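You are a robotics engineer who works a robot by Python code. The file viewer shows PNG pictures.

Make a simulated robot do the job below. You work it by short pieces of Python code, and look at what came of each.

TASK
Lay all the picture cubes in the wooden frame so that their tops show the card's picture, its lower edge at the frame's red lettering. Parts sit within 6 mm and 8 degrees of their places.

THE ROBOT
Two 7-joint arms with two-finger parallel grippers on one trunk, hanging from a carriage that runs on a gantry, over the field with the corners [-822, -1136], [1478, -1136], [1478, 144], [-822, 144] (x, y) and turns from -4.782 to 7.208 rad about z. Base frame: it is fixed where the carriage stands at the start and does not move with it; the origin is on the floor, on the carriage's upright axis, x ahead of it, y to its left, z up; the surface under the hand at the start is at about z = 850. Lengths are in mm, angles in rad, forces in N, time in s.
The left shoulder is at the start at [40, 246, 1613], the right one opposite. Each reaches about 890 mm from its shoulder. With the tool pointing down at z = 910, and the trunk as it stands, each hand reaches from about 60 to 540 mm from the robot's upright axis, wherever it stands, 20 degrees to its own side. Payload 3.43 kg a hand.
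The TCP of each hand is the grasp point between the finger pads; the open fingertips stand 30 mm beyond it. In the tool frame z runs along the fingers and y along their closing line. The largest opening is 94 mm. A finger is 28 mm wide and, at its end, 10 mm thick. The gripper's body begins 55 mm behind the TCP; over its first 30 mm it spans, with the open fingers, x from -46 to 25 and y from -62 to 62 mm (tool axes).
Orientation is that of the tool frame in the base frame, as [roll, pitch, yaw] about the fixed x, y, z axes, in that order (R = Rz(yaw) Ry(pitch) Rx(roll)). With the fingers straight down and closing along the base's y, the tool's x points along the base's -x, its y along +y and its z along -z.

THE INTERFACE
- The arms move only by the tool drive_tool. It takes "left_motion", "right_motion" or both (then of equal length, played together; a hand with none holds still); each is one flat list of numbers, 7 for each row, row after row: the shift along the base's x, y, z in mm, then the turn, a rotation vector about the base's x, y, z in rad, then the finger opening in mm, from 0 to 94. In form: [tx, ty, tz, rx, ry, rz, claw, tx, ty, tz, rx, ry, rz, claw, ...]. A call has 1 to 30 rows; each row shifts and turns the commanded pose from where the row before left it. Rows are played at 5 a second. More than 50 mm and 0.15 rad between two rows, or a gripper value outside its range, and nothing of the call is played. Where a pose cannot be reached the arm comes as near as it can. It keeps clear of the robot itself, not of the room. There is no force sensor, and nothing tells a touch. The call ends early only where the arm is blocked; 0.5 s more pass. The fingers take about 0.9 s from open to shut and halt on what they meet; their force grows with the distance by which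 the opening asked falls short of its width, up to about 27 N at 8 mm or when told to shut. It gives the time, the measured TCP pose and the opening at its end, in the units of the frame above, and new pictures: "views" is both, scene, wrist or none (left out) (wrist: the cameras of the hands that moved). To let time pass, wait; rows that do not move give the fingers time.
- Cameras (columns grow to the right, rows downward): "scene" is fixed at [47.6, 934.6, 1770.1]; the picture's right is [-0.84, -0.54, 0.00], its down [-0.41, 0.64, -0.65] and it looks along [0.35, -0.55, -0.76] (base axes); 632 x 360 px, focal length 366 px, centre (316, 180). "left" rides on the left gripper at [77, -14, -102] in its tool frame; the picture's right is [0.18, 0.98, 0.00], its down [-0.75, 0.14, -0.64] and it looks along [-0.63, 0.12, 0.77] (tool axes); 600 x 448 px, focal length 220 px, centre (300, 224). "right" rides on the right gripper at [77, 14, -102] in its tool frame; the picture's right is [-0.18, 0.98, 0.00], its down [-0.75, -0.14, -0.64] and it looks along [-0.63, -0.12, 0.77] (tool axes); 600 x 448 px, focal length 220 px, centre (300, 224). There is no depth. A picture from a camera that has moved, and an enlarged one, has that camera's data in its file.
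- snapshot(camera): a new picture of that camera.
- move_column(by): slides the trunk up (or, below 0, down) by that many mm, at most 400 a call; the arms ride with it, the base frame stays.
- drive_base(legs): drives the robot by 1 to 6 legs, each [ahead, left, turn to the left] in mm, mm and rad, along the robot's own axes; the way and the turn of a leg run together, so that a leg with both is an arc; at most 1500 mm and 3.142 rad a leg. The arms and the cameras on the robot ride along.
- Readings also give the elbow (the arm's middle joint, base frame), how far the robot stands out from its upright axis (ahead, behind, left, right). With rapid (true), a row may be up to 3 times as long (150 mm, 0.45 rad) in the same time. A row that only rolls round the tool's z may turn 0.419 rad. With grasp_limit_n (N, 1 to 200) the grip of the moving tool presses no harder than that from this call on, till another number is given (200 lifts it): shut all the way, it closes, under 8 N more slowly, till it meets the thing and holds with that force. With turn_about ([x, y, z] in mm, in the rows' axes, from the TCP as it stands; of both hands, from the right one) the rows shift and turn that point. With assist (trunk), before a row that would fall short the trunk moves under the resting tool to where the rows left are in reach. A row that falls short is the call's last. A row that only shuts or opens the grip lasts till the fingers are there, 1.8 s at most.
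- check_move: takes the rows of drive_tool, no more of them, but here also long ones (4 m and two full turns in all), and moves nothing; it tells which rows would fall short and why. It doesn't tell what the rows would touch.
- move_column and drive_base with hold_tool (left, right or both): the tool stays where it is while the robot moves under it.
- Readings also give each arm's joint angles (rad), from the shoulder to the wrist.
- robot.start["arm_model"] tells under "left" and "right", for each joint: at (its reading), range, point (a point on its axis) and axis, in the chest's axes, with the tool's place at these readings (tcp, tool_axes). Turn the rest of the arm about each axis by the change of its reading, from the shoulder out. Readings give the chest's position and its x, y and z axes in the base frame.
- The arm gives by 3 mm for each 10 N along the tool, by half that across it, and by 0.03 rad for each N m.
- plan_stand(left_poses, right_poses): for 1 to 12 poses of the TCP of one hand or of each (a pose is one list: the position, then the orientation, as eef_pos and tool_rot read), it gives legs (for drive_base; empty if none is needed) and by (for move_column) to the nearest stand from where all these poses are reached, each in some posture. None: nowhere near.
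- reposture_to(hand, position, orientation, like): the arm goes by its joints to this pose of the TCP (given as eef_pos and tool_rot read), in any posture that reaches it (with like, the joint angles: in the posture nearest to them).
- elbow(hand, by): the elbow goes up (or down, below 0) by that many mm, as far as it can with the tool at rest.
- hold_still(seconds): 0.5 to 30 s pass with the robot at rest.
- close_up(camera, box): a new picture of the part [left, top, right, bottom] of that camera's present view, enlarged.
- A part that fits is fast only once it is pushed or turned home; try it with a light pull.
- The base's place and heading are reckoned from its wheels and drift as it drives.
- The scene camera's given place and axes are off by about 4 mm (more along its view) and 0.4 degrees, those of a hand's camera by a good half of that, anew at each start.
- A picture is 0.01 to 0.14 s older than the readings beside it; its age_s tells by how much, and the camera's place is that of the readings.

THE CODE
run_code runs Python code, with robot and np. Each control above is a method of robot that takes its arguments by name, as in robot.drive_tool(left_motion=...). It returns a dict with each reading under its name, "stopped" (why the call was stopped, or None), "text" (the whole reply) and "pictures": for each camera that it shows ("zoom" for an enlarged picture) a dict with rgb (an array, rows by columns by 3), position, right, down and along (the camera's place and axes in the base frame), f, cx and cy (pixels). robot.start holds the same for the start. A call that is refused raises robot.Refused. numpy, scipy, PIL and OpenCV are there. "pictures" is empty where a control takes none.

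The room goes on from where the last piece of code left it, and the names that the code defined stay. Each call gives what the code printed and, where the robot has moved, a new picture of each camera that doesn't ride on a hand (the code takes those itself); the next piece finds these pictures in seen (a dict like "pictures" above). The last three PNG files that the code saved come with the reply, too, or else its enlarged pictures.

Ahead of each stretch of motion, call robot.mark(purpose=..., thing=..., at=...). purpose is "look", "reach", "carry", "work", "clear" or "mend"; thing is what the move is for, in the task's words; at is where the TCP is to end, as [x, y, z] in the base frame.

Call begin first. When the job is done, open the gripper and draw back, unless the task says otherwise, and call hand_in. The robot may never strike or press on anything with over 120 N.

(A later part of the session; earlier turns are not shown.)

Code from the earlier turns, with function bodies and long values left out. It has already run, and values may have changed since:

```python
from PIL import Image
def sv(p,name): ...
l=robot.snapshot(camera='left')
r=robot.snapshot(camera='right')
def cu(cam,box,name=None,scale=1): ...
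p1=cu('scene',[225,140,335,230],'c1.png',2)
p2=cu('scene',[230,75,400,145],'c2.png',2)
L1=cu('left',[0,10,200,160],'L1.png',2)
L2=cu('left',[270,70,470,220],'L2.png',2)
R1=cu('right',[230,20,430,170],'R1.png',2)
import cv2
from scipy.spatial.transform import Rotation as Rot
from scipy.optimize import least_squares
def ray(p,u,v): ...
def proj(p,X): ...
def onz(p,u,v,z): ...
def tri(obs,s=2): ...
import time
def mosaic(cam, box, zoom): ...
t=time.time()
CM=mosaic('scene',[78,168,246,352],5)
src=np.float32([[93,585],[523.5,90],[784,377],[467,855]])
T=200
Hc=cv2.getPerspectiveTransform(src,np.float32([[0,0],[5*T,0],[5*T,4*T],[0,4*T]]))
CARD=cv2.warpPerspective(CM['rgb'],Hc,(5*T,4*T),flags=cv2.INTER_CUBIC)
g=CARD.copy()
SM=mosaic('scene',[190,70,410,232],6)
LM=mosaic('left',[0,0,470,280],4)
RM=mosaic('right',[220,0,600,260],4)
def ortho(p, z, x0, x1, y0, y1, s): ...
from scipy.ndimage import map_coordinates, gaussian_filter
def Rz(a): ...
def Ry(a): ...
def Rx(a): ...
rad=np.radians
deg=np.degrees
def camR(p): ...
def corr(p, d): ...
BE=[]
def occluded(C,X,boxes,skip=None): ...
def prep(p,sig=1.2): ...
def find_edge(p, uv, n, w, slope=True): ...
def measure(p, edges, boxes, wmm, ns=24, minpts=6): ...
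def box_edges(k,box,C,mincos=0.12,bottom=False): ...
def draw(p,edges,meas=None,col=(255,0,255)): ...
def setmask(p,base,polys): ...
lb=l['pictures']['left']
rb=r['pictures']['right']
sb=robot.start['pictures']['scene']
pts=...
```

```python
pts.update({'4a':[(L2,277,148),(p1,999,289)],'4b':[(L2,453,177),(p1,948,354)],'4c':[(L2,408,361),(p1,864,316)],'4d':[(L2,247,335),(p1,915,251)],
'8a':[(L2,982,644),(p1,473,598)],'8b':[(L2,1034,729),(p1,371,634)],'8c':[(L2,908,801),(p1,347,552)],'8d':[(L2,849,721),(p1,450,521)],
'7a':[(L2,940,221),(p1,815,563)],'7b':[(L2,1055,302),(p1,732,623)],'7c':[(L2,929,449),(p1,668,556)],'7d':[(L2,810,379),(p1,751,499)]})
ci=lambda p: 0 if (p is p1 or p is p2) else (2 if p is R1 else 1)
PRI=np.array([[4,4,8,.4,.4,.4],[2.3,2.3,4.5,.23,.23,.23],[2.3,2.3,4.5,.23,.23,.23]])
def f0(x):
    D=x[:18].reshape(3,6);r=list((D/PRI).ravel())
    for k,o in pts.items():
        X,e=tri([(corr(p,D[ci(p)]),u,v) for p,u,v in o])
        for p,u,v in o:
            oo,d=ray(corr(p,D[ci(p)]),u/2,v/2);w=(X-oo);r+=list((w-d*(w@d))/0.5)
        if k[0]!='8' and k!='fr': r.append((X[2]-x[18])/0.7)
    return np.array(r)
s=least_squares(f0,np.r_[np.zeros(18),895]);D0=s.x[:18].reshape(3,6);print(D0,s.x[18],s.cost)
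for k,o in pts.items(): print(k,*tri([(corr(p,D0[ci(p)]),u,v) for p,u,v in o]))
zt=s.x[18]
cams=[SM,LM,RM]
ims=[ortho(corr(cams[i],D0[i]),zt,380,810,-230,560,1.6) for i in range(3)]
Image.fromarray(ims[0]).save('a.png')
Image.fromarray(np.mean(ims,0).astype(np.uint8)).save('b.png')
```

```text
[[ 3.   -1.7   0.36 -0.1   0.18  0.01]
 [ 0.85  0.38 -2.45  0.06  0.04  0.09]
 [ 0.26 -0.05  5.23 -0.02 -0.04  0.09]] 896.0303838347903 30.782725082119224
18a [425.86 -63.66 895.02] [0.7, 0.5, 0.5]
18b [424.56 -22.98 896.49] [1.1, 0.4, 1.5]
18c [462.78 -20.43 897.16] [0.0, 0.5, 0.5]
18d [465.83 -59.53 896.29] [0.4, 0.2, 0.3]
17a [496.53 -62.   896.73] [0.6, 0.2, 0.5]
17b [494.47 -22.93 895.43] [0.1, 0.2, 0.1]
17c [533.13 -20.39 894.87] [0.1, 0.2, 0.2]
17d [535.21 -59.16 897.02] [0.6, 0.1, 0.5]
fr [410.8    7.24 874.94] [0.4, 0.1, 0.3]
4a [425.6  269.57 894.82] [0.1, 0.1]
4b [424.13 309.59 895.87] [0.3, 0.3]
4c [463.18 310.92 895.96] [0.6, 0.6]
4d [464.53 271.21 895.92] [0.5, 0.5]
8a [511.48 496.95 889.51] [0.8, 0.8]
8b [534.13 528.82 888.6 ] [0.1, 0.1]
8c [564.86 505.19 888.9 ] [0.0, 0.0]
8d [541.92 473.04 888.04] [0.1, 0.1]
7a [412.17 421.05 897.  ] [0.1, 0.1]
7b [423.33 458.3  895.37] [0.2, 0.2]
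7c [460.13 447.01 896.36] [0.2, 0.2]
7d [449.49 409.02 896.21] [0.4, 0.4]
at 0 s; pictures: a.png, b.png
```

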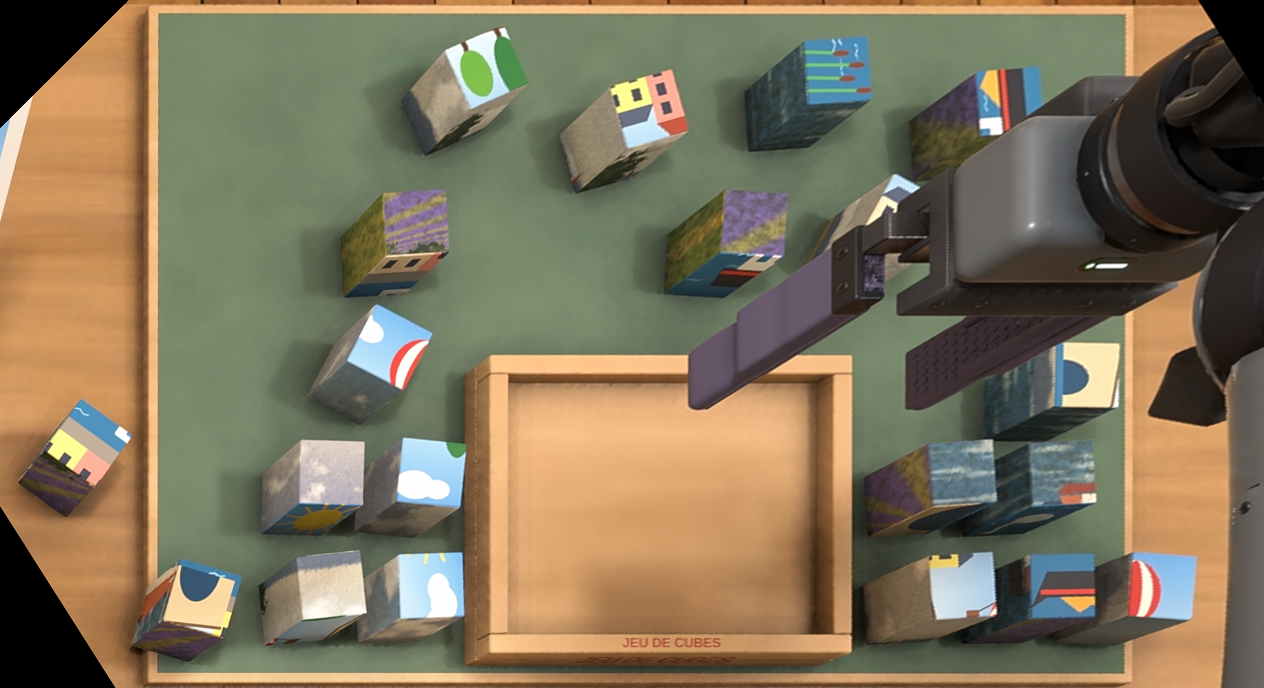

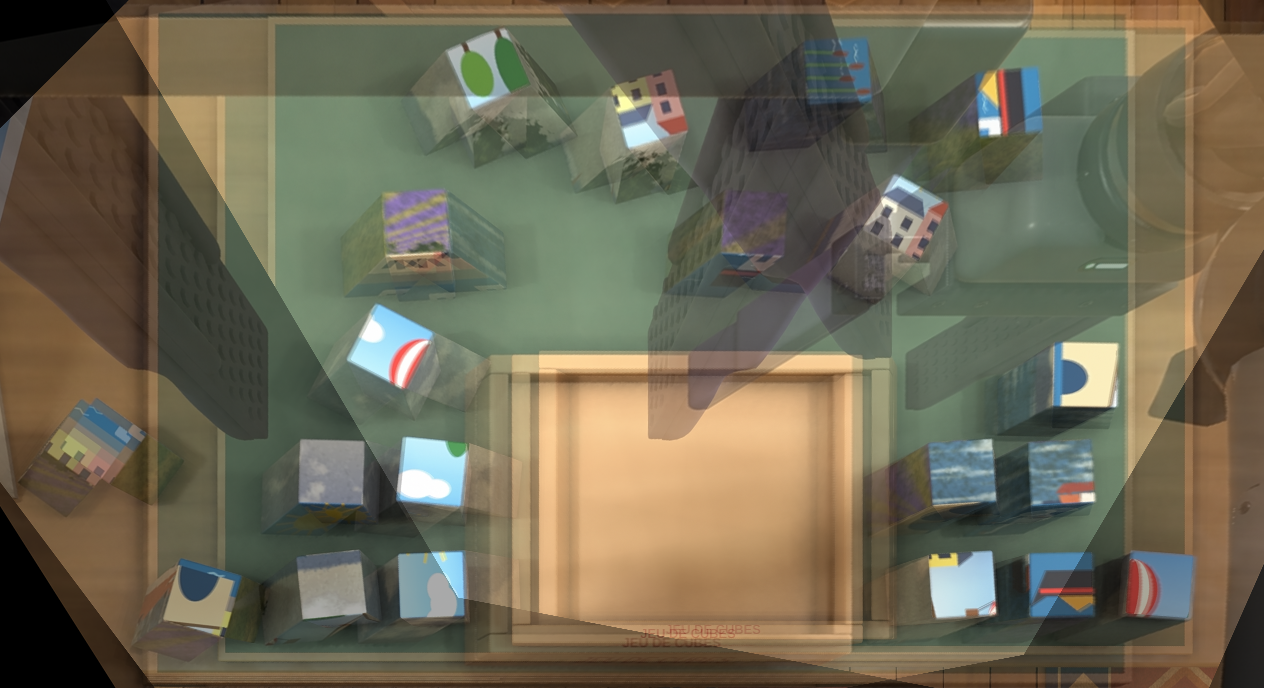

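```python
def px(c,r): return [810-r/1.6,560-c/1.6]
CU={1:px(416,222)+[3],2:px(391,347)+[-28],3:px(432,471)+[-3],4:px(432,585)+[1.5],5:px(332,473)+[-1],6:px(331,585)+[3],7:px(203,598)+[-15],8:[538,501,-36],9:px(488,67)+[25],10:px(650,109)+[14],11:px(755,223)+[-1],12:px(838,71)+[2],13:px(1009,102)+[2],14:px(906,219)+[-28],15:px(1087,375)+[-1],16:px(1063,473)+[1],17:px(962,473)+[2],18:px(962,585)+[2],19:px(1062,586)+[0],20:px(1162,586)+[-4]}
IDS=list(CU)
# params: cams(18), size, ztop, ztop8, frame(cx,cy,yaw,ztop,inner x,inner y,wall,zfloor), cubes
x0=np.r_[D0.ravel(),40,896,889,505,125,0,875,168,208,12,859,np.array([CU[k] for k in IDS]).ravel()]
def frame_boxes(F,zm):
    cx,cy,a,zt,ix,iy,w,zf=F;R=Rz(rad(a));c=np.array([cx,cy,(zt+zm)/2]);h=(zt-zm)/2
    return {'fN':(c+R@[-(ix+w)/2,0,0],R,np.array([w/2,iy/2+w,h])),'fF':(c+R@[(ix+w)/2,0,0],R,np.array([w/2,iy/2+w,h])),
            'fL':(c+R@[0,(iy+w)/2,0],R,np.array([ix/2,w/2,h])),'fR':(c+R@[0,-(iy+w)/2,0],R,np.array([ix/2,w/2,h]))}
def frame_edges(F,floor=True):
    cx,cy,a,zt,ix,iy,w,zf=F;R=Rz(rad(a));E=[]
    for nm,hx,hy,z in [('o',ix/2+w,iy/2+w,zt),('i',ix/2,iy/2,zt)]+([('b',ix/2,iy/2,zf)] if floor else []):
        P=[np.array([cx,cy,z])+R@[sx*hx,sy*hy,0] for sx,sy in[(-1,-1),(1,-1),(1,1),(-1,1)]]
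        for i in range(4): E.append((('F',nm+str(i)),P[i],P[(i+1)%4],None))
    return E
def world(x):
    s,zt,z8=x[18:21];F=x[21:29];B={}
    for k,v in zip(IDS,x[29:].reshape(-1,3)):
        B[k]=(np.array([v[0],v[1],(z8 if k==8 else zt)-s/2]),Rz(rad(v[2])),np.full(3,s/2))
    return B,F,zt-s
def edge_of(key,B,FE):
    if key[0]=='F': return FE[key]
    c,R,h=B[key[0]];a,b,_,_=BE[key[1]];return c+R@(h*a),c+R@(h*b)
for c in cams: prep(c)
x=x0.copy()
for w in (3,2,1.3,1.0):
    B,F,zm=world(x);allb={**B,**frame_boxes(F,zm)};MS=[];ES=[]
    for i in range(3):
        p=corr(cams[i],x[6*i:6*i+6]);E=frame_edges(F)
        for k in IDS: E+=box_edges(k,B[k],p['position'])
        ES.append(E);MS.append(measure(p,E,allb,w))
    def fr(x):
        B,F,zm=world(x);FE={e[0]:e[1:3] for e in frame_edges(F)};r=[]
        for i in range(3):
            p=corr(cams[i],x[6*i:6*i+6])
            for key,ts,uv,n,mpp,st in MS[i]:
                A,Bb=edge_of(key,B,FE);r.append(((proj(p,A+ts[:,None]*(Bb-A))-uv)@n)*mpp/0.3)
        r.append(((x[:18].reshape(3,6))/PRI).ravel());r.append((x[18:]-x0[18:])/10)
        return np.concatenate(r)
    s=least_squares(fr,x,loss='soft_l1',x_scale=1.0,max_nfev=15);x=s.x
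    print(w,[len(m) for m in MS],np.median(np.abs(s.fun))*0.3,x[18:29])
print(x[:18].reshape(3,6))
for k,v in zip(IDS,x[29:].reshape(-1,3)): print(k,v)
X0=x.copy()
for i,nm in enumerate(['a','b','c']):
    Image.fromarray(draw(corr(cams[i],x[6*i:6*i+6]),ES[i],MS[i])).save(nm+'.png')
```

```text
3 [137, 93, 81] 0.11441057490771832 [ 39.81 894.66 886.52 504.63 124.21  -0.01 876.32 166.45 207.38  11.92 857.69]
2 [139, 97, 79] 0.1109139744925383 [ 39.83 894.75 886.7  504.8  124.26  -0.   876.42 166.39 207.49  11.81 857.82]
1.3 [138, 96, 81] 0.10941189630045069 [ 39.8  894.78 886.67 504.72 124.25   0.   876.47 166.31 207.52  11.81 857.38]
1.0 [138, 97, 81] 0.10948781213479679 [ 39.81 894.77 886.68 504.72 124.26   0.   876.47 166.31 207.52  11.81 857.4 ]
[[ 2.93 -2.05  1.   -0.15  0.17 -0.01]
 [ 1.43 -0.9  -1.17  0.04 -0.07  0.07]
 [-0.05  1.04  2.51 -0.01 -0.14 -0.03]]
1 [671.31 300.31   3.91]
2 [593.48 316.32 -27.12]
3 [514.91 290.25  -5.76]
4 [444.5  290.21   2.11]
5 [514.9  352.58  -2.05]
6 [444.65 352.66   5.61]
7 [436.47 433.18 -16.01]
8 [538.15 500.91 -36.09]
9 [768.5  255.99  23.77]
10 [742.23 154.25  16.52]
11 [670.89  88.8   -4.39]
12 [766.38  36.55   4.17]
13 [747.11 -71.03   4.62]
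14 [674.84  -6.7  -28.83]
15 [ 576.06 -119.09   -1.05]
16 [ 514.62 -103.92    3.93]
17 [514.63 -41.71   3.57]
18 [444.33 -41.76   3.58]
19 [ 444.2  -104.02    1.14]
20 [ 444.16 -166.45   -3.95]
at 0 s; pictures: a.png, b.png, c.png
```

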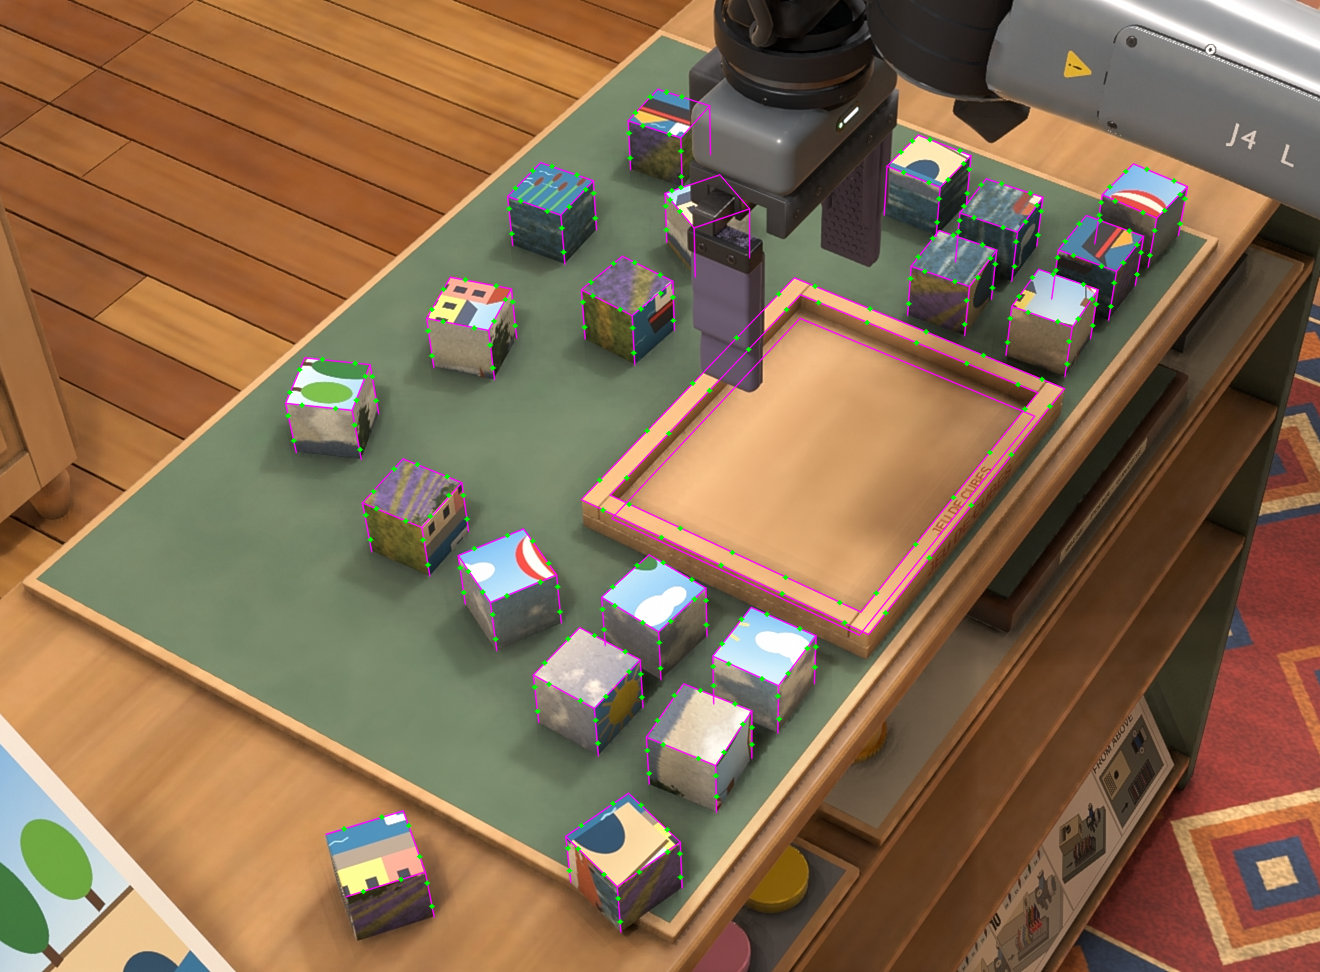

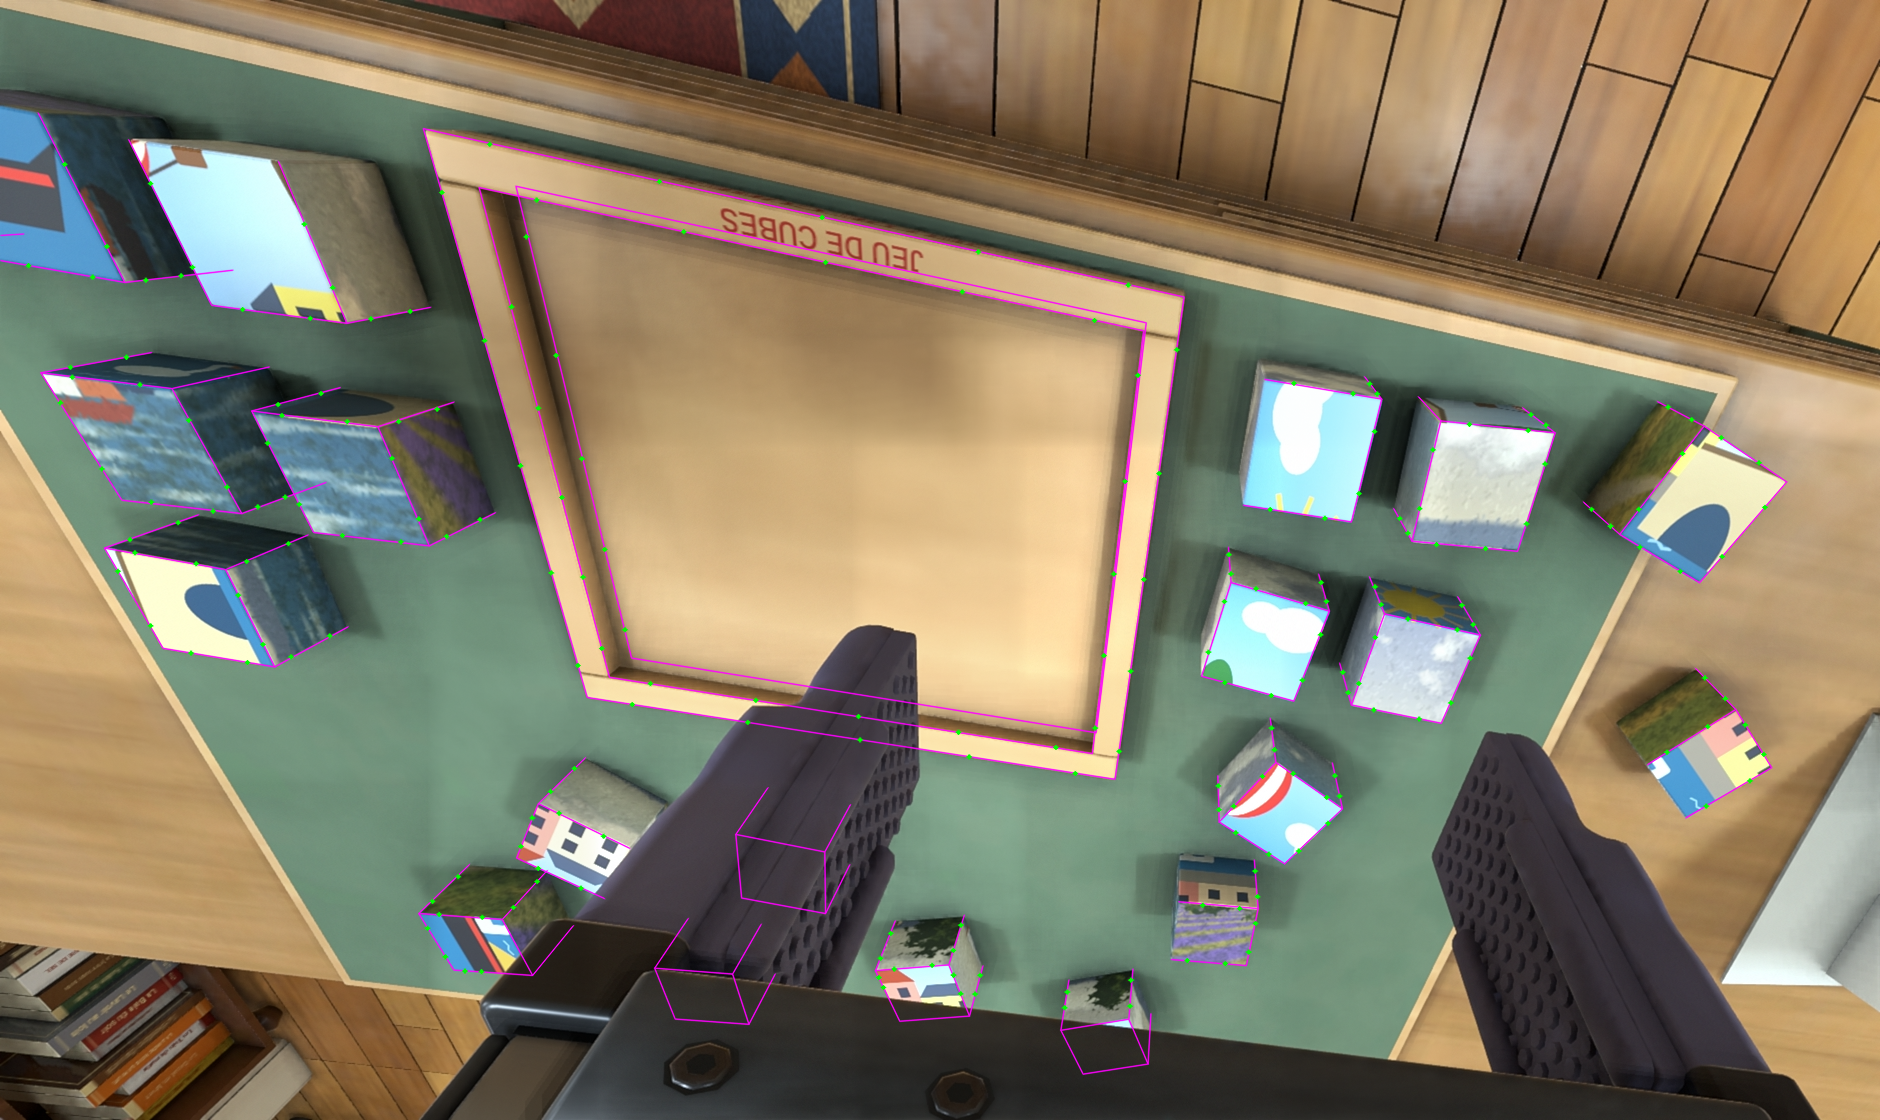

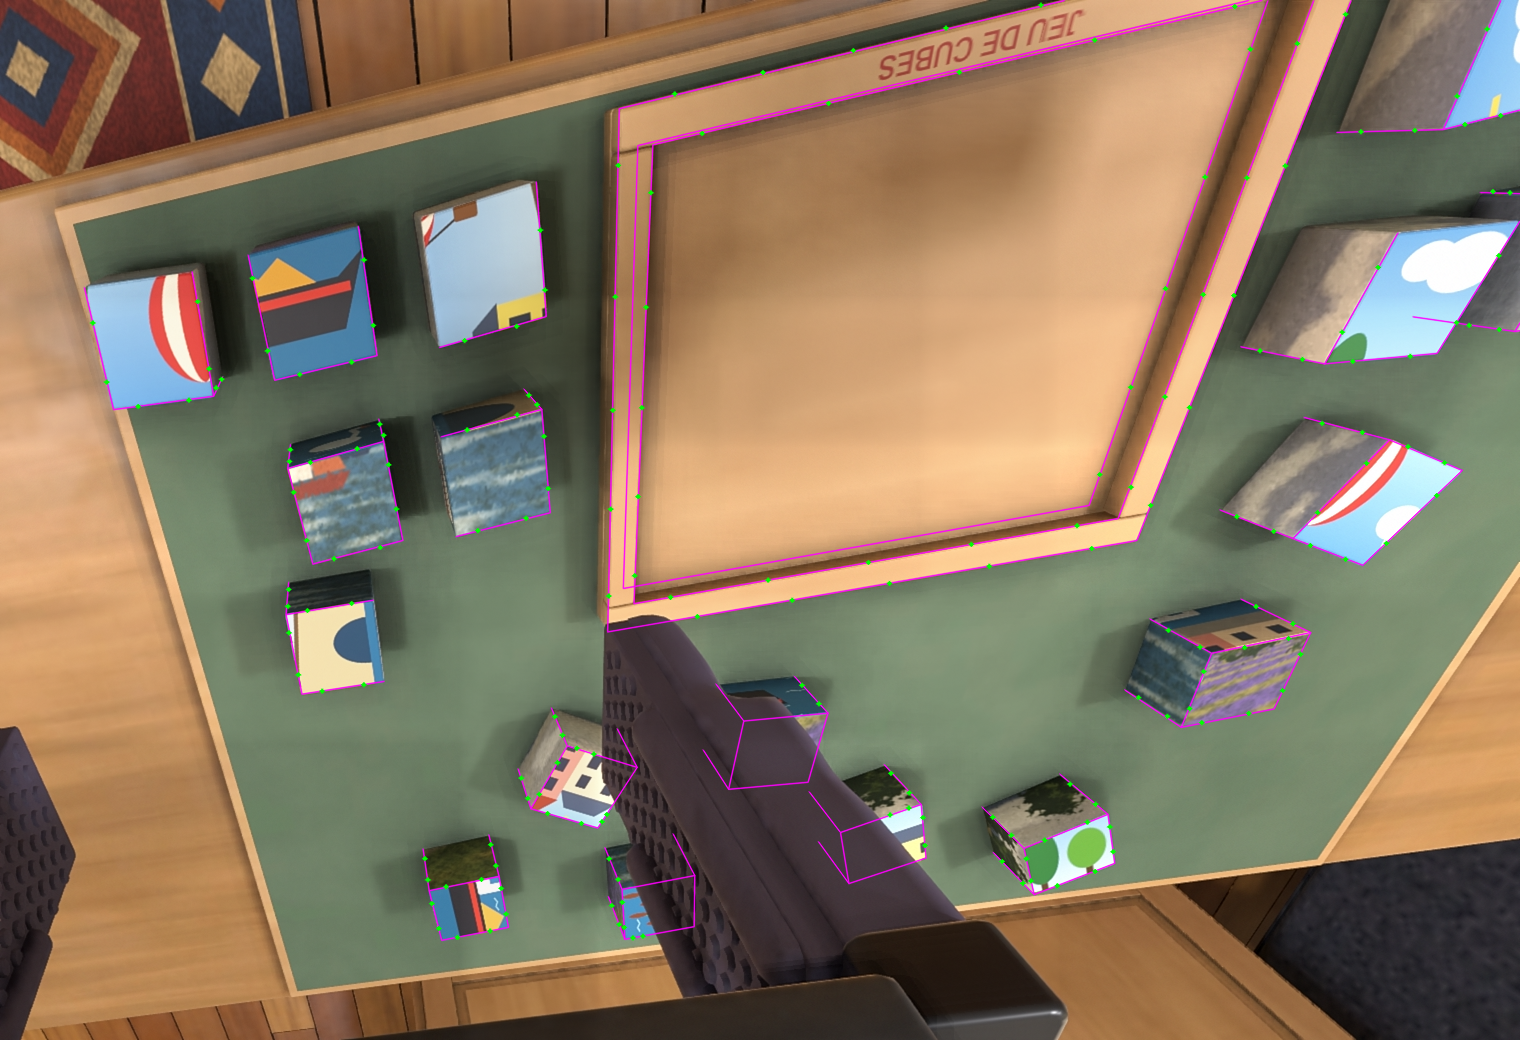

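```python
B0,F0,ZM=world(X0)
CC=[corr(cams[i],X0[6*i:6*i+6]) for i in range(3)]
def face_img(p,c,n,up,h=20,N=64):
    rt=np.cross(up,n)  # picture right, seen from outside
    u=((np.arange(N)+0.5)/N*2-1)*h
    U,V=np.meshgrid(u,u)
    X=c+n*h+U[...,None]*rt-V[...,None]*up
    uv=proj(p,X).astype(np.float32)-0.5
    im=cv2.remap(p['rgb'],uv[...,0],uv[...,1],cv2.INTER_AREA)
    H,W=p['rgb'].shape[:2]
    ok=(uv[...,0]>0)&(uv[...,0]<W-1)&(uv[...,1]>0)&(uv[...,1]<H-1)
    if 'mask' in p: ok&=~p['mask'][uv[...,1].clip(0,H-1).astype(int),uv[...,0].clip(0,W-1).astype(int)]
    return im,ok
TL={(r_,c_):cv2.resize(CARD[r_*T:(r_+1)*T,c_*T:(c_+1)*T],(64,64),interpolation=cv2.INTER_AREA) for r_ in range(4) for c_ in range(5)}
def ncc(a,b,ok):
    m=ok.copy();m[:3]=m[-3:]=False;m[:,:3]=m[:,-3:]=False
    a=cv2.GaussianBlur(a.astype(np.float32),(0,0),1)[m];b=cv2.GaussianBlur(b.astype(np.float32),(0,0),1)[m]
    a-=a.mean(0);b-=b.mean(0);return float((a*b).sum()/np.sqrt((a*a).sum()*(b*b).sum()+1e-6))
TUM=[1,5,6,11,16,17];ID={};sheet=np.zeros((4*160,5*160,3),np.uint8)
for k in IDS:
    c,R,h=B0[k];n=-R[:,0] if k in TUM else R[:,2]
    res=[]
    for ic,p in enumerate(CC):
        v=p['position']-c-20*n;v/=np.linalg.norm(v)
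        if v@n<0.08: continue
        u0=R[:,2] if k in TUM else R[:,0]
        for q in range(4):
            up=Rot.from_rotvec(n*q*np.pi/2).apply(u0)
            im,ok=face_img(p,c,n,up)
            if ok.mean()<0.85: continue
            for t_,tl in TL.items(): res.append((ncc(im,tl,ok),t_,q,ic,up))
    res.sort(key=lambda a:-a[0]);b=res[0];sec=next(a for a in res if a[1:3]!=b[1:3])
    ID[k]=dict(tile=b[1],n=n,up=b[4]);print(k,b[1],'q',b[2],'cam',b[3],round(b[0],2),'up',b[4],round(deg(np.arctan2(b[4][1],b[4][0])),1),'| next',sec[1:3],round(sec[0],2))
    sheet[b[1][0]*160:(b[1][0]+1)*160,b[1][1]*160:(b[1][1]+1)*160]=face_img(CC[b[3]],c,n,b[4],N=160)[0]
Image.fromarray(sheet).save('a.png')
g1=mosaic('scene',[295,20,420,140],6);sv(g1,'b.png')
g2=mosaic('scene',[340,0,446,60],6);sv(g2,'c.png')
```

```text
1 (2, 0) q 0 cam 1 0.88 up [0. 0. 1.] 0.0 | next ((0, 4), 0) 0.48
2 (0, 2) q 0 cam 0 0.98 up [ 0.89 -0.46  0.  ] -27.1 | next ((2, 4), 2) 0.25
3 (0, 4) q 2 cam 2 0.96 up [-0.99  0.1   0.  ] 174.2 | next ((2, 2), 1) 0.51
4 (0, 1) q 3 cam 0 0.93 up [ 0.04 -1.    0.  ] -87.9 | next ((0, 4), 2) 0.34
5 (0, 0) q 0 cam 1 0.78 up [0. 0. 1.] 0.0 | next ((0, 0), 1) 0.46
6 (1, 3) q 1 cam 1 0.71 up [-0.1  1.  -0. ] 95.6 | next ((0, 4), 0) 0.54
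7 (2, 2) q 2 cam 1 0.98 up [-0.96  0.28  0.  ] 164.0 | next ((2, 4), 2) 0.77
8 (2, 1) q 2 cam 1 0.98 up [-0.81  0.59  0.  ] 143.9 | next ((2, 2), 2) 0.52
9 (1, 4) q 2 cam 2 0.97 up [-0.92 -0.4   0.  ] -156.2 | next ((3, 1), 0) 0.29
10 (1, 1) q 2 cam 0 0.92 up [-0.96 -0.28  0.  ] -163.5 | next ((1, 4), 2) 0.26
11 (3, 0) q 0 cam 0 0.96 up [0. 0. 1.] 0.0 | next ((0, 4), 0) 0.49
12 (3, 4) q 3 cam 0 0.61 up [ 0.07 -1.    0.  ] -85.8 | next ((0, 0), 0) 0.17
13 (3, 1) q 1 cam 2 0.97 up [-0.08  1.    0.  ] 94.6 | next ((3, 0), 1) 0.58
14 (1, 0) q 0 cam 1 0.96 up [ 0.88 -0.48  0.  ] -28.8 | next ((2, 2), 2) 0.24
15 (2, 4) q 3 cam 0 0.97 up [-0.02 -1.    0.  ] -91.0 | next ((2, 2), 3) 0.66
16 (3, 3) q 2 cam 2 0.81 up [ 0. -0. -1.] -86.1 | next ((0, 1), 0) 0.48
17 (2, 3) q 1 cam 0 0.79 up [-0.06  1.    0.  ] 93.6 | next ((2, 3), 0) 0.59
18 (1, 2) q 3 cam 1 0.96 up [ 0.06 -1.    0.  ] -86.4 | next ((0, 3), 3) 0.37
19 (3, 2) q 2 cam 2 0.97 up [-1.   -0.02  0.  ] -178.9 | next ((3, 1), 2) 0.52
20 (0, 3) q 0 cam 2 1.0 up [ 1.   -0.07  0.  ] -4.0 | next ((1, 2), 0) 0.37
at 0 s; pictures: a.png, b.png, c.png
```

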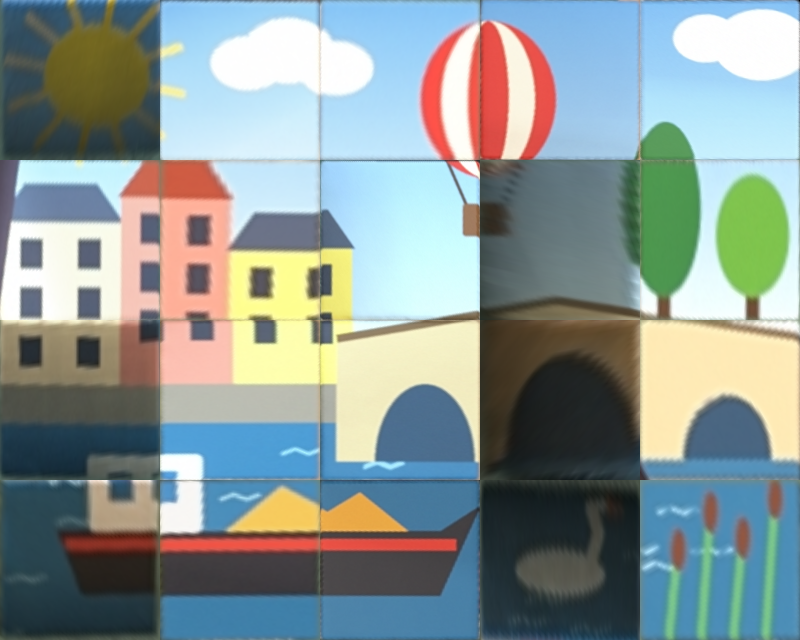

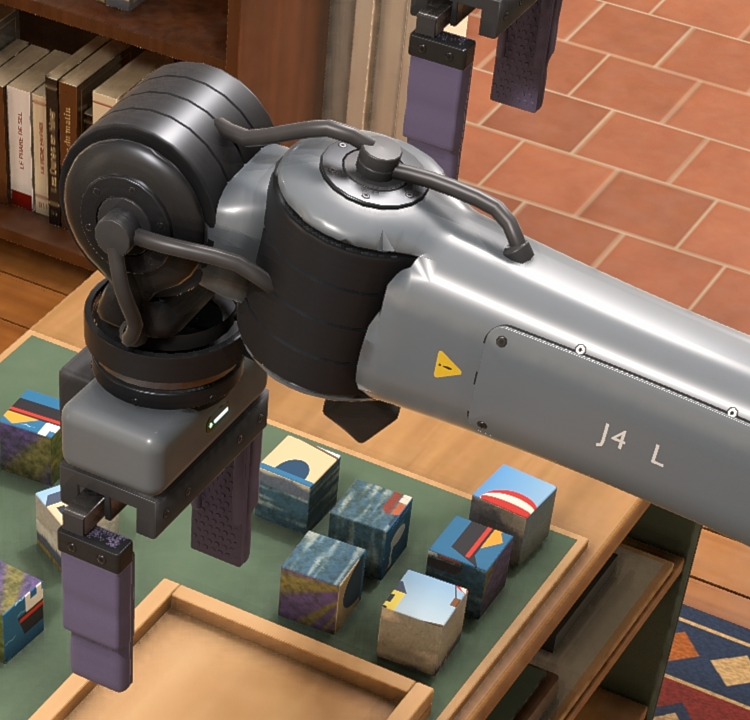

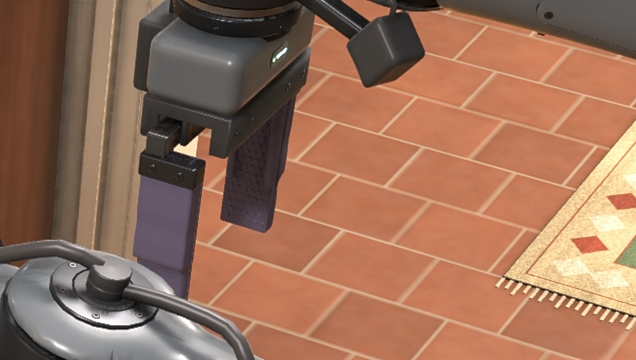

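```python
AM=robot.start['arm_model']
class Arm:
    def __init__(s,m):
        s.q0=np.array(m['at']);s.rng=np.array(m['range']);s.P=np.array(m['point']);s.A=np.array(m['axis']);s.A/=np.linalg.norm(s.A,axis=1)[:,None]
        s.t=np.array(m['tcp']);s.R=np.array(m['tool_axes']).T
        s.K=[np.array([[0,-a[2],a[1]],[a[2],0,-a[0]],[-a[1],a[0],0]]) for a in s.A];s.K2=[k@k for k in s.K]
    def fk(s,q):
        R=np.eye(3);t=np.zeros(3);P=np.zeros((7,3));A=np.zeros((7,3));d=q-s.q0;sn=np.sin(d);cs=1-np.cos(d);I=np.eye(3)
        for i in range(7):
            P[i]=R@s.P[i]+t;A[i]=R@s.A[i]
            R=R@(I+sn[i]*s.K[i]+cs[i]*s.K2[i]);t=P[i]-R@s.P[i]
        return R@s.t+t,R@s.R,P,A
    def ik(s,p,R,q,qref=None,it=60,k0=0.1):
        q=q.copy();lo,hi=s.rng.T
        for n in range(it):
            t,Rc,P,A=s.fk(q)
            e=np.r_[(p-t)/300,cv2.Rodrigues(R@Rc.T)[0].ravel()]
            J=np.vstack([np.cross(A,t-P).T/300,A.T])
            g=np.zeros(7) if qref is None else k0*(qref-q)*np.array([1,1,1,.3,1,.3,0])
            g+=0.5*(np.clip(lo+0.3-q,0,None)-np.clip(q-hi+0.3,0,None))
            W=np.ones(7)
            for _ in range(3):
                Jw=J*W;Ji=Jw.T@np.linalg.inv(Jw@Jw.T+1e-4*np.eye(6))
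                dq=W*(Ji@e+(np.eye(7)-Ji@Jw)@(g*W))
                bad=((q<=lo+1e-6)&(dq<0))|((q>=hi-1e-6)&(dq>0))
                if not bad.any(): break
                W[bad]=0
            m=np.abs(dq).max()
            if m>0.3: dq*=0.3/m
            q=np.clip(q+dq,lo,hi)
            if m<1e-3: break
        t,Rc,P,A=s.fk(q)
        return q,np.linalg.norm(p-t)+300*np.linalg.norm(cv2.Rodrigues(R@Rc.T)[0])
ARM={h:Arm(AM[h]) for h in('left','right')}
RD=np.diag([-1.,1,-1])
def Rtool(yaw,tilt=0,flip=0):
    # yaw: heading of the lean; tilt>0: fingers point ahead (along heading); flip: half turn about the fingers
    return Rz(rad(yaw))@Ry(-rad(tilt))@RD@Rz(np.pi*flip)
def slot(r_,c_): return np.array([F0[0]+(1.5-r_)*41.4,F0[1]+(2-c_)*41.4,878.])
def reach(h,p,R,ch):
    a=ARM[h];best=None
    for j7 in(0,2,-2):
        q=a.q0.copy();q[6]=j7
        q,e=a.ik(p-ch,R,q,a.q0)
        mg=np.minimum(q-a.rng[:,0],a.rng[:,1]-q)
        sc=(-e if e>1.5 else mg[:6].min())
        if best is None or sc>best[0]+0.02: best=(sc,q)
        if e<1.5: break
    return best
def tp(c,R): return c-R[:,2]*42
for ch in ([150,125,1500],[200,125,1500],[200,125,1400],[150,125,1400]):
    ch=np.array(ch,float);print('chest',ch)
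    for h in('left','right'):
        out=[]
        for k,yw in[(5,0),(1,0),(11,0),(6,-90),(16,180),(17,-90)]:
            R=Rtool(0,45);s1=reach(h,tp(B0[k][0],R),R,ch)
            R=Rtool(yw,-45);s2=reach(h,tp(slot(*ID[k]['tile']),R),R,ch)
            out.append(f'{k}:{s1[0]:.2f}/{s2[0]:.2f}')
        for k in(9,12,13,8,20,4,18):
            R=Rtool(0);out.append(f'{k}:{reach(h,B0[k][0]+[0,0,80],R,ch)[0]:.2f}')
        print(h,' '.join(out))
```

```text
chest [ 150.  125. 1500.]
left 5:0.41/-29.91 1:0.33/0.05 11:0.15/-9.43 6:0.38/-46.94 16:-38.66/0.06 17:0.00/-27.62 9:0.26 12:-83.44 13:-243.74 8:0.38 20:-72.00 4:0.43 18:0.16
right 5:-36.93/-96.28 1:-29.98/-48.77 11:0.27/-37.08 6:-13.29/0.20 16:0.51/0.17 17:0.43/0.69 9:-141.50 12:0.22 13:0.35 8:-229.86 20:0.34 4:0.17 18:0.43
chest [ 200.  125. 1500.]
left 5:0.41/0.14 1:0.33/-14.33 11:0.16/-28.95 6:0.26/-23.81 16:-20.03/0.07 17:0.00/-6.94 9:0.29 12:-46.88 13:-223.07 8:0.33 20:-61.70 4:0.47 18:0.22
right 5:-25.61/-66.66 1:0.03/-52.95 11:0.27/-30.71 6:-31.16/0.70 16:0.44/0.22 17:0.44/0.76 9:-128.60 12:0.26 13:0.37 8:-192.42 20:0.30 4:0.22 18:0.46
chest [ 200.  125. 1400.]
left 5:0.31/-112.16 1:0.33/-161.74 11:0.16/-168.01 6:0.10/-132.40 16:0.07/0.17 17:0.24/-143.66 9:0.26 12:0.01 13:-203.30 8:0.14 20:-51.81 4:0.19 18:0.16
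right 5:0.07/-77.21 1:0.25/-70.19 11:0.26/-69.91 6:0.03/0.00 16:0.31/0.11 17:0.34/0.00 9:-71.33 12:0.27 13:0.21 8:-164.47 20:0.17 4:0.16 18:0.19
chest [ 150.  125. 1400.]
left 5:0.39/0.01 1:0.34/-140.81 11:0.17/-159.33 6:0.25/-36.92 16:0.09/0.15 17:0.27/-119.04 9:0.28 12:-41.90 13:-199.82 8:0.14 20:-66.36 4:0.15 18:0.14
right 5:0.09/-83.00 1:0.19/-68.56 11:0.28/-68.10 6:0.06/0.00 16:0.39/0.24 17:0.39/0.00 9:-106.26 12:0.24 13:0.29 8:-181.47 20:0.15 4:0.15 18:0.15
at 0 s; pictures: none, as the robot has not moved
```

```python
def elbow_out(h,q):
    return ARM[h].fk(q)[2][3]
SEED=[np.array(v) for v in([0.3,0.1,0,1.2,0,-1.2,0],[0.3,0.7,-0.7,1.2,0,-1.2,0],[0.3,0.7,0.7,1.2,0,-1.2,0],[-0.5,0.3,0,1.5,0,-0.5,0])]
def reach2(h,p,R,ch):
    a=ARM[h];best=None
    for s_ in SEED:
        q=s_.copy()
        # roll from the wanted turn
        Rc=a.fk(q)[1];ax=a.fk(q)[3][6];q[6]=np.clip(np.arctan2(np.cross(Rc[:,0],R[:,0])@ax,Rc[:,0]@R[:,0]),-2.9,2.9)
        q,e=a.ik(p-ch,R,q,None,it=40)
        mg=np.minimum(q-a.rng[:,0],a.rng[:,1]-q)
        sc=(-e if e>1.5 else min(mg[:6].min(),0.3))
        if best is None or sc>best[0]+0.02: best=(sc,q)
        if best[0]>0.25: break
    return best
t=time.time()
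for ch in ([250,125,1500],[300,125,1500],[300,125,1560],[350,125,1560],[350,125,1610],[400,125,1580]):
    ch=np.array(ch,float);print('chest',ch)
    for h,tl,vl in(('left',[(5,0),(1,0),(11,0),(6,-90)],(9,10,8,7,4,11)),('right',[(11,0),(16,180),(17,-90),(17,180)],(12,13,20,18,11))):
        out=[]
        for k,yw in tl:
            R=Rtool(0,45);s1=reach2(h,tp(B0[k][0],R),R,ch)
            R=Rtool(yw,-45,1 if yw==180 else 0);s2=reach2(h,tp(slot(*ID[k]['tile']),R),R,ch)
            out.append(f'{k}:{s1[0]:.2f}/{s2[0]:.2f}')
        for k in vl:
            R=Rtool(0);out.append(f'{k}:{reach2(h,B0[k][0]+[0,0,35],R,ch)[0]:.2f}')
        for rc in((0,0),(0,4),(3,0),(3,4)):
            out.append(f'{rc}:{reach2(h,slot(*rc)+[0,0,35],R,ch)[0]:.2f}')
        print(h,' '.join(out))
print(time.time()-t)
```

```text
chest [ 250.  125. 1500.]
left 5:0.30/0.01 1:0.30/-29.12 11:0.30/-30.46 6:0.29/-2.84 9:0.30 10:0.27 8:0.28 7:0.30 4:0.30 11:0.25 (0, 0):0.30 (0, 4):0.26 (3, 0):0.30 (3, 4):0.30
right 11:0.30/-1.57 16:0.30/0.30 17:0.30/0.30 17:0.30/0.30 12:0.27 13:0.30 20:0.27 18:0.30 11:0.30 (0, 0):0.27 (0, 4):0.30 (3, 0):0.30 (3, 4):0.30
chest [ 300.  125. 1500.]
left 5:0.30/-21.11 1:0.30/-29.72 11:0.30/-21.40 6:0.29/0.05 9:0.30 10:0.27 8:0.30 7:0.28 4:0.30 11:0.27 (0, 0):0.30 (0, 4):0.30 (3, 0):0.30 (3, 4):0.30
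right 11:0.30/0.04 16:0.30/0.30 17:0.28/0.27 17:0.28/0.30 12:0.30 13:0.30 20:0.28 18:0.30 11:0.30 (0, 0):0.30 (0, 4):0.30 (3, 0):0.30 (3, 4):0.30
chest [ 300.  125. 1560.]
left 5:0.30/0.19 1:0.30/0.13 11:0.28/0.13 6:0.29/-28.18 9:0.30 10:0.30 8:0.30 7:0.29 4:0.30 11:0.28 (0, 0):0.30 (0, 4):0.26 (3, 0):0.30 (3, 4):0.30
right 11:0.30/0.00 16:0.30/0.30 17:0.30/0.26 17:0.30/0.30 12:0.28 13:0.30 20:0.29 18:0.30 11:0.30 (0, 0):0.26 (0, 4):0.30 (3, 0):0.30 (3, 4):0.30
chest [ 350.  125. 1560.]
left 5:0.30/0.14 1:0.30/0.13 11:0.29/0.15 6:0.29/-15.94 9:0.30 10:0.28 8:0.29 7:0.30 4:0.30 11:0.28 (0, 0):0.30 (0, 4):0.30 (3, 0):0.30 (3, 4):0.30
right 11:0.30/0.03 16:0.30/0.30 17:0.28/0.28 17:0.28/0.30 12:0.30 13:0.30 20:0.30 18:0.30 11:0.30 (0, 0):0.30 (0, 4):0.30 (3, 0):0.30 (3, 4):0.30
chest [ 350.  125. 1610.]
left 5:0.30/0.18 1:0.30/0.22 11:0.30/0.24 6:0.26/-50.38 9:0.30 10:0.26 8:0.30 7:0.30 4:0.30 11:0.29 (0, 0):0.30 (0, 4):0.25 (3, 0):0.30 (3, 4):0.30
right 11:0.30/0.01 16:0.30/0.30 17:0.30/0.29 17:0.30/0.30 12:0.28 13:0.30 20:0.30 18:0.30 11:0.29 (0, 0):0.26 (0, 4):0.30 (3, 0):0.30 (3, 4):0.30
chest [ 400.  125. 1580.]
left 5:0.29/0.20 1:0.30/0.22 11:0.27/0.25 6:0.28/-23.32 9:0.30 10:0.30 8:0.29 7:0.27 4:0.30 11:0.29 (0, 0):0.30 (0, 4):0.30 (3, 0):0.30 (3, 4):0.30
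right 11:0.30/0.05 16:0.29/0.30 17:0.26/0.29 17:0.26/0.30 12:0.30 13:0.30 20:0.28 18:0.30 11:0.30 (0, 0):0.30 (0, 4):0.30 (3, 0):0.30 (3, 4):0.30
2.6564061641693115
at 0 s; pictures: none, as the robot has not moved
```

```python
def tool_of(rd,h): return np.array(rd[h+'_eef_pos'],float),Rot.from_euler('xyz',rd[h+'_tool_rot']).as_matrix()
def to_tool(p,rd,h):
    t,R=tool_of(rd,h);q=dict(p);q['position']=R.T@(np.array(p['position'])-t)
    q['right'],q['down'],q['along']=(R.T@camR(p)).T;return q
print(l.keys())
for h,p in(('left',lb),('right',rb)):
    q=to_tool(p,robot.start,h);print(h,q['position'],np.round(camR(q),4).tolist())
FL=to_tool(mosaic('left',[130,140,470,300],4),robot.start,'left')
FR=to_tool(mosaic('right',[130,140,490,300],4),robot.start,'right')
def finger_edges(w):
    E=[]
    for s_ in(-1,1):
        y=s_*w/2
        E+=[((s_,'tip'),np.array([-14,y,30.]),np.array([14,y,30.]),None),((s_,'n'),np.array([14,y,30.]),np.array([14,y,-30.]),None),((s_,'f'),np.array([-14,y,30.]),np.array([-14,y,-30.]),None),((s_,'t'),np.array([14,y,30.]),np.array([14,y+s_*10,30.]),None)]
    return E
Image.fromarray(draw(FL,finger_edges(94.1))).save('a.png')
Image.fromarray(draw(FR,finger_edges(93.8))).save('b.png')
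```

```text
dict_keys(['stopped', 'text', 'taken', 'pictures'])
left [  76.03  -15.14 -102.62] [[0.1813, -0.7534, -0.6321], [0.9834, 0.1382, 0.1174], [-0.0011, -0.6429, 0.766]]
right [  76.64   14.66 -102.09] [[-0.1817, -0.7542, -0.6309], [0.9834, -0.1384, -0.1177], [0.0015, -0.6418, 0.7668]]
at 0 s; pictures: a.png, b.png
```

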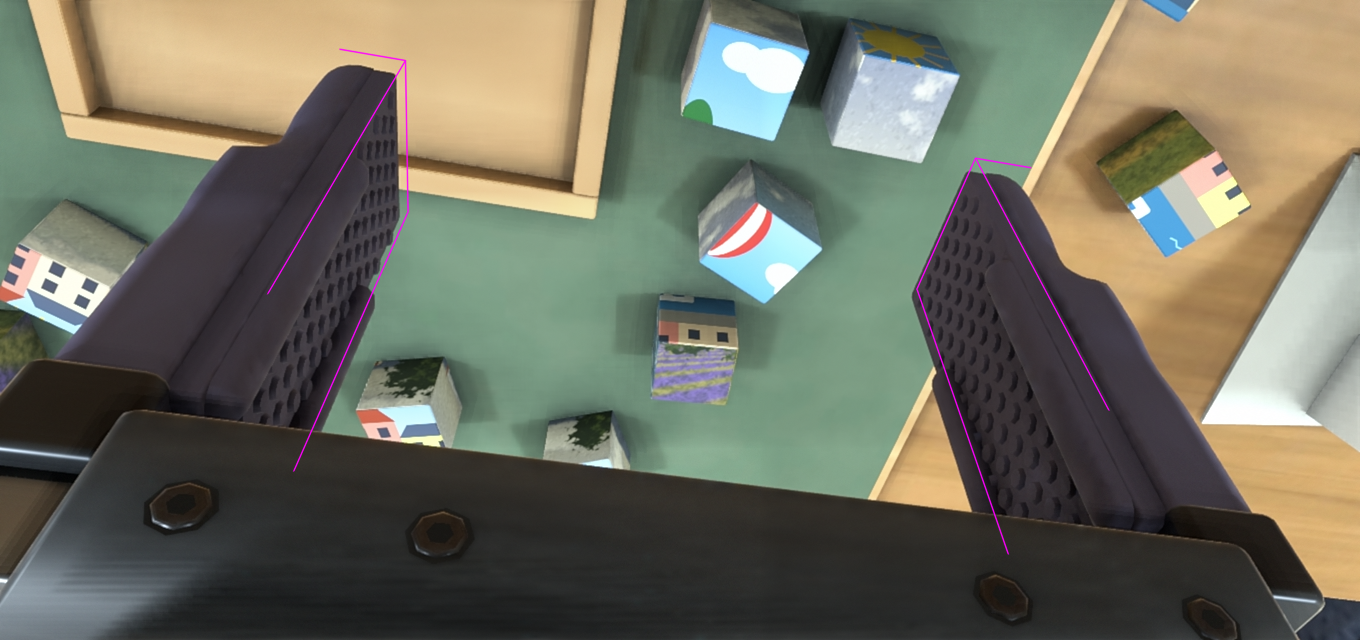

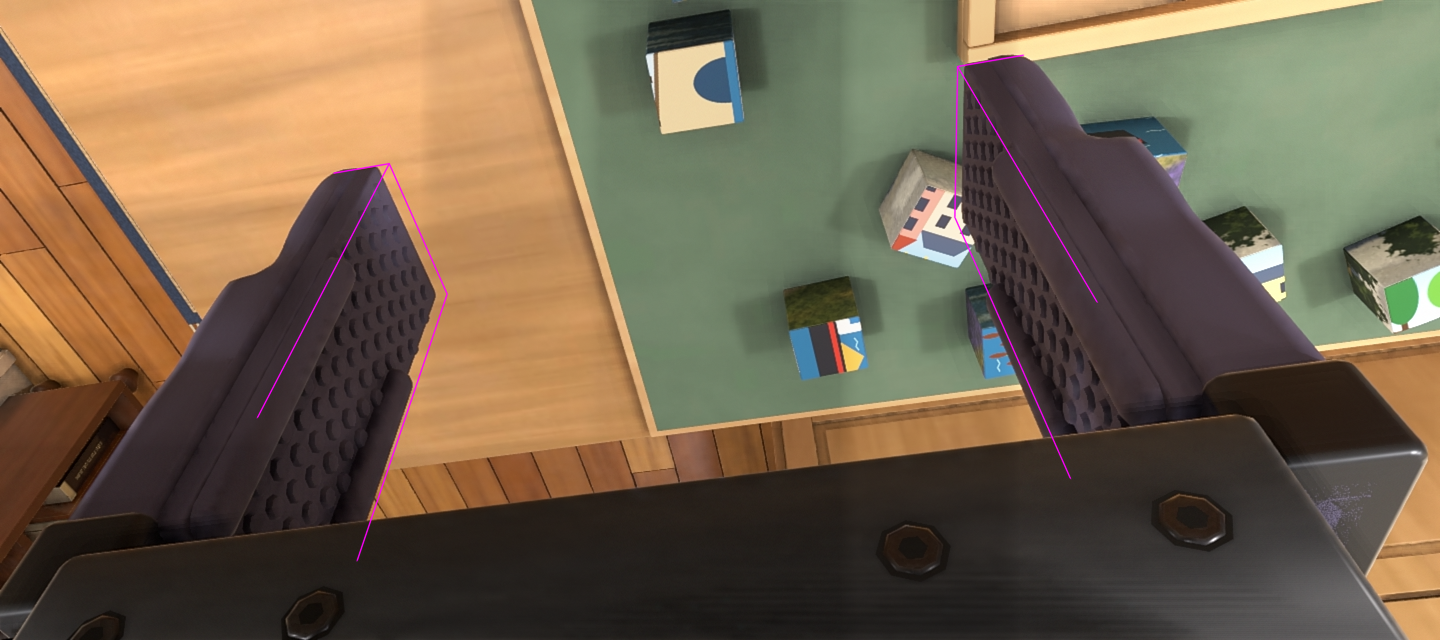

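```python
def rows_between(poses,start,w=60):
    out=[];p,R=start
    for P,Rn in poses:
        out+=list(P-p)+list(Rot.from_matrix(Rn@R.T).as_rotvec())+[w];p,R=P,Rn
    return [float(v) for v in out]
def tum_poses(k,a,flip,dy=None):
    c,Rc,_=B0[k];yaw=deg(np.arctan2(Rc[1,0],Rc[0,0]))
    Rp=Rtool(yaw,a,flip);tip=c+Rc@[-11.5,0,5];P=tip-30*Rp[:,2]
    n,up=ID[k]['n'],ID[k]['up'];G=np.stack([up,np.cross(n,up),n],0) # takes up->x, n->z
    if dy is not None: G=Rz(rad(dy))@G
    s_=slot(*ID[k]['tile']);return (P,Rp),(s_+G@(P-c),G@Rp)
def slerp(R0,R1,t): return Rot.from_rotvec(Rot.from_matrix(R1@R0.T).as_rotvec()*t).as_matrix()@R0
off=np.array([350,125,0.])
U=np.array([0,0,60.])
for h,k,a in(('left',11,45),('left',1,45),('left',5,45),('right',17,45)):
    (P,Rp),(Q,Rq)=tum_poses(k,a,0)
    ps=[(P+U,Rp),(P,Rp),(P+U,Rp),((P+Q)/2+U,slerp(Rp,Rq,.5)),(Q+U,Rq),(Q,Rq)]
    r_=robot.check_move(**{h+'_motion':rows_between([(p-off,R) for p,R in ps],tool_of(robot.start,h))})
    print(h,k,r_['text'])
print(r_.keys())
# card corners
print(tri([(corr(lb,X0[6:12]),471,178),(corr(sb,X0[:6]),240.8,244.6)],1),tri([(corr(lb,X0[6:12]),519,348),(corr(sb,X0[:6]),175.8,173.5)],1))
print(onz(corr(sb,X0[:6]),175,347,847),onz(corr(sb,X0[:6]),115,316.5,847))
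```

```text
left 11 every row is in reach
left 1 every row is in reach
left 5 left hand would fall short: row 5, 6 (row 5: the arm would meet the robot's body; short by 6.0 mm and 0.052 rad; another posture of the arm reaches the last pose; with assist the robot looks for a place from which the rows are in reach)
right 17 every row is in reach
dict_keys(['stopped', 'text', 'every row is in reach', 'pictures'])
(array([512.89, 591.46, 853.35]), [0.7, 0.7]) (array([ 653.62,  612.81, 1096.68]), [0.5, 0.5])
[468.75 888.83 847.  ] [650. 918. 847.]
at 0 s; pictures: scene
```

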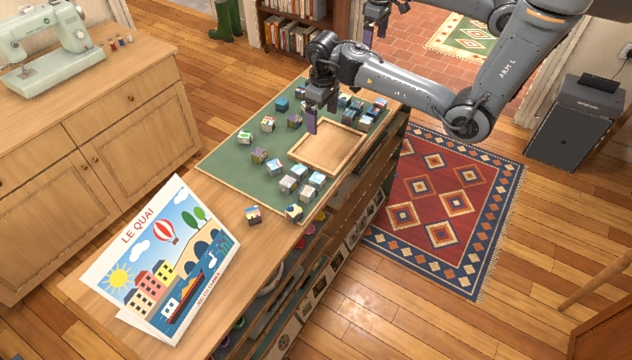

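```python
def chk(h,ps,off,start=None):
    r_=robot.check_move(**{h+'_motion':rows_between([(p-off,R) for p,R in ps],start or tool_of(robot.start,h))})
    return r_['text'][:150]
for off in(np.array([350,125,0.]),np.array([380,140,0.]),np.array([320,100,0.])):
  print(off)
  for h,k,a,fl in(('left',5,45,0),('left',5,50,0),('left',5,55,0),('left',1,45,0),('left',11,45,0),('left',5,45,1),('right',16,45,0),('right',17,45,0)):
    (P,Rp),(Q,Rq)=tum_poses(k,a,fl)
    st=tool_of(robot.start,h)
    ps=[((P+U+st[0]+off)/2,slerp(st[1],Rp,.5)),(P+U,Rp),(P,Rp),(P+U,Rp),((P+Q)/2+U,slerp(Rp,Rq,.5)),(Q+U,Rq),(Q,Rq)]
    print(h,k,a,fl,chk(h,ps,off))
```

```text
[350. 125.   0.]
left 5 45 0 left hand would fall short: row 6, 7 (row 6: the arm would meet the robot's body; short by 6.0 mm and 0.052 rad; another posture of the arm reaches th
left 5 50 0 every row is in reach
left 5 55 0 every row is in reach
left 1 45 0 every row is in reach
left 11 45 0 every row is in reach
left 5 45 1 left hand would fall short: row 1, 2, 3, 4, 5, 6, 7 (row 1: the arm would meet the robot's body; short by 87.0 mm and 0.75 rad; another posture of the
right 16 45 0 every row is in reach
right 17 45 0 every row is in reach
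[380. 140.   0.]
left 5 45 0 left hand would fall short: row 6, 7 (row 6: the arm would meet the robot's body; short by 6.0 mm and 0.052 rad; another posture of the arm reaches th
left 5 50 0 left hand would fall short: row 7 (row 7: the arm would meet the robot's body; short by 27.0 mm and 0.0 rad; another posture of the arm reaches the la
left 5 55 0 every row is in reach
left 1 45 0 every row is in reach
left 11 45 0 every row is in reach
left 5 45 1 left hand would fall short: row 1, 2, 3, 4, 5, 6, 7 (row 1: the arm would meet the robot's body; short by 126.0 mm and 1.012 rad; another posture of t
right 16 45 0 every row is in reach
right 17 45 0 every row is in reach
[320. 100.   0.]
left 5 45 0 every row is in reach
left 5 50 0 every row is in reach
left 5 55 0 every row is in reach
left 1 45 0 every row is in reach
left 11 45 0 every row is in reach
left 5 45 1 left hand would fall short: row 1, 2, 3, 4, 5, 6, 7 (row 1: the arm would meet the robot's body; short by 107.0 mm and 0.995 rad; another posture of t
right 16 45 0 every row is in reach
right 17 45 0 every row is in reach
at 0 s; pictures: scene
```

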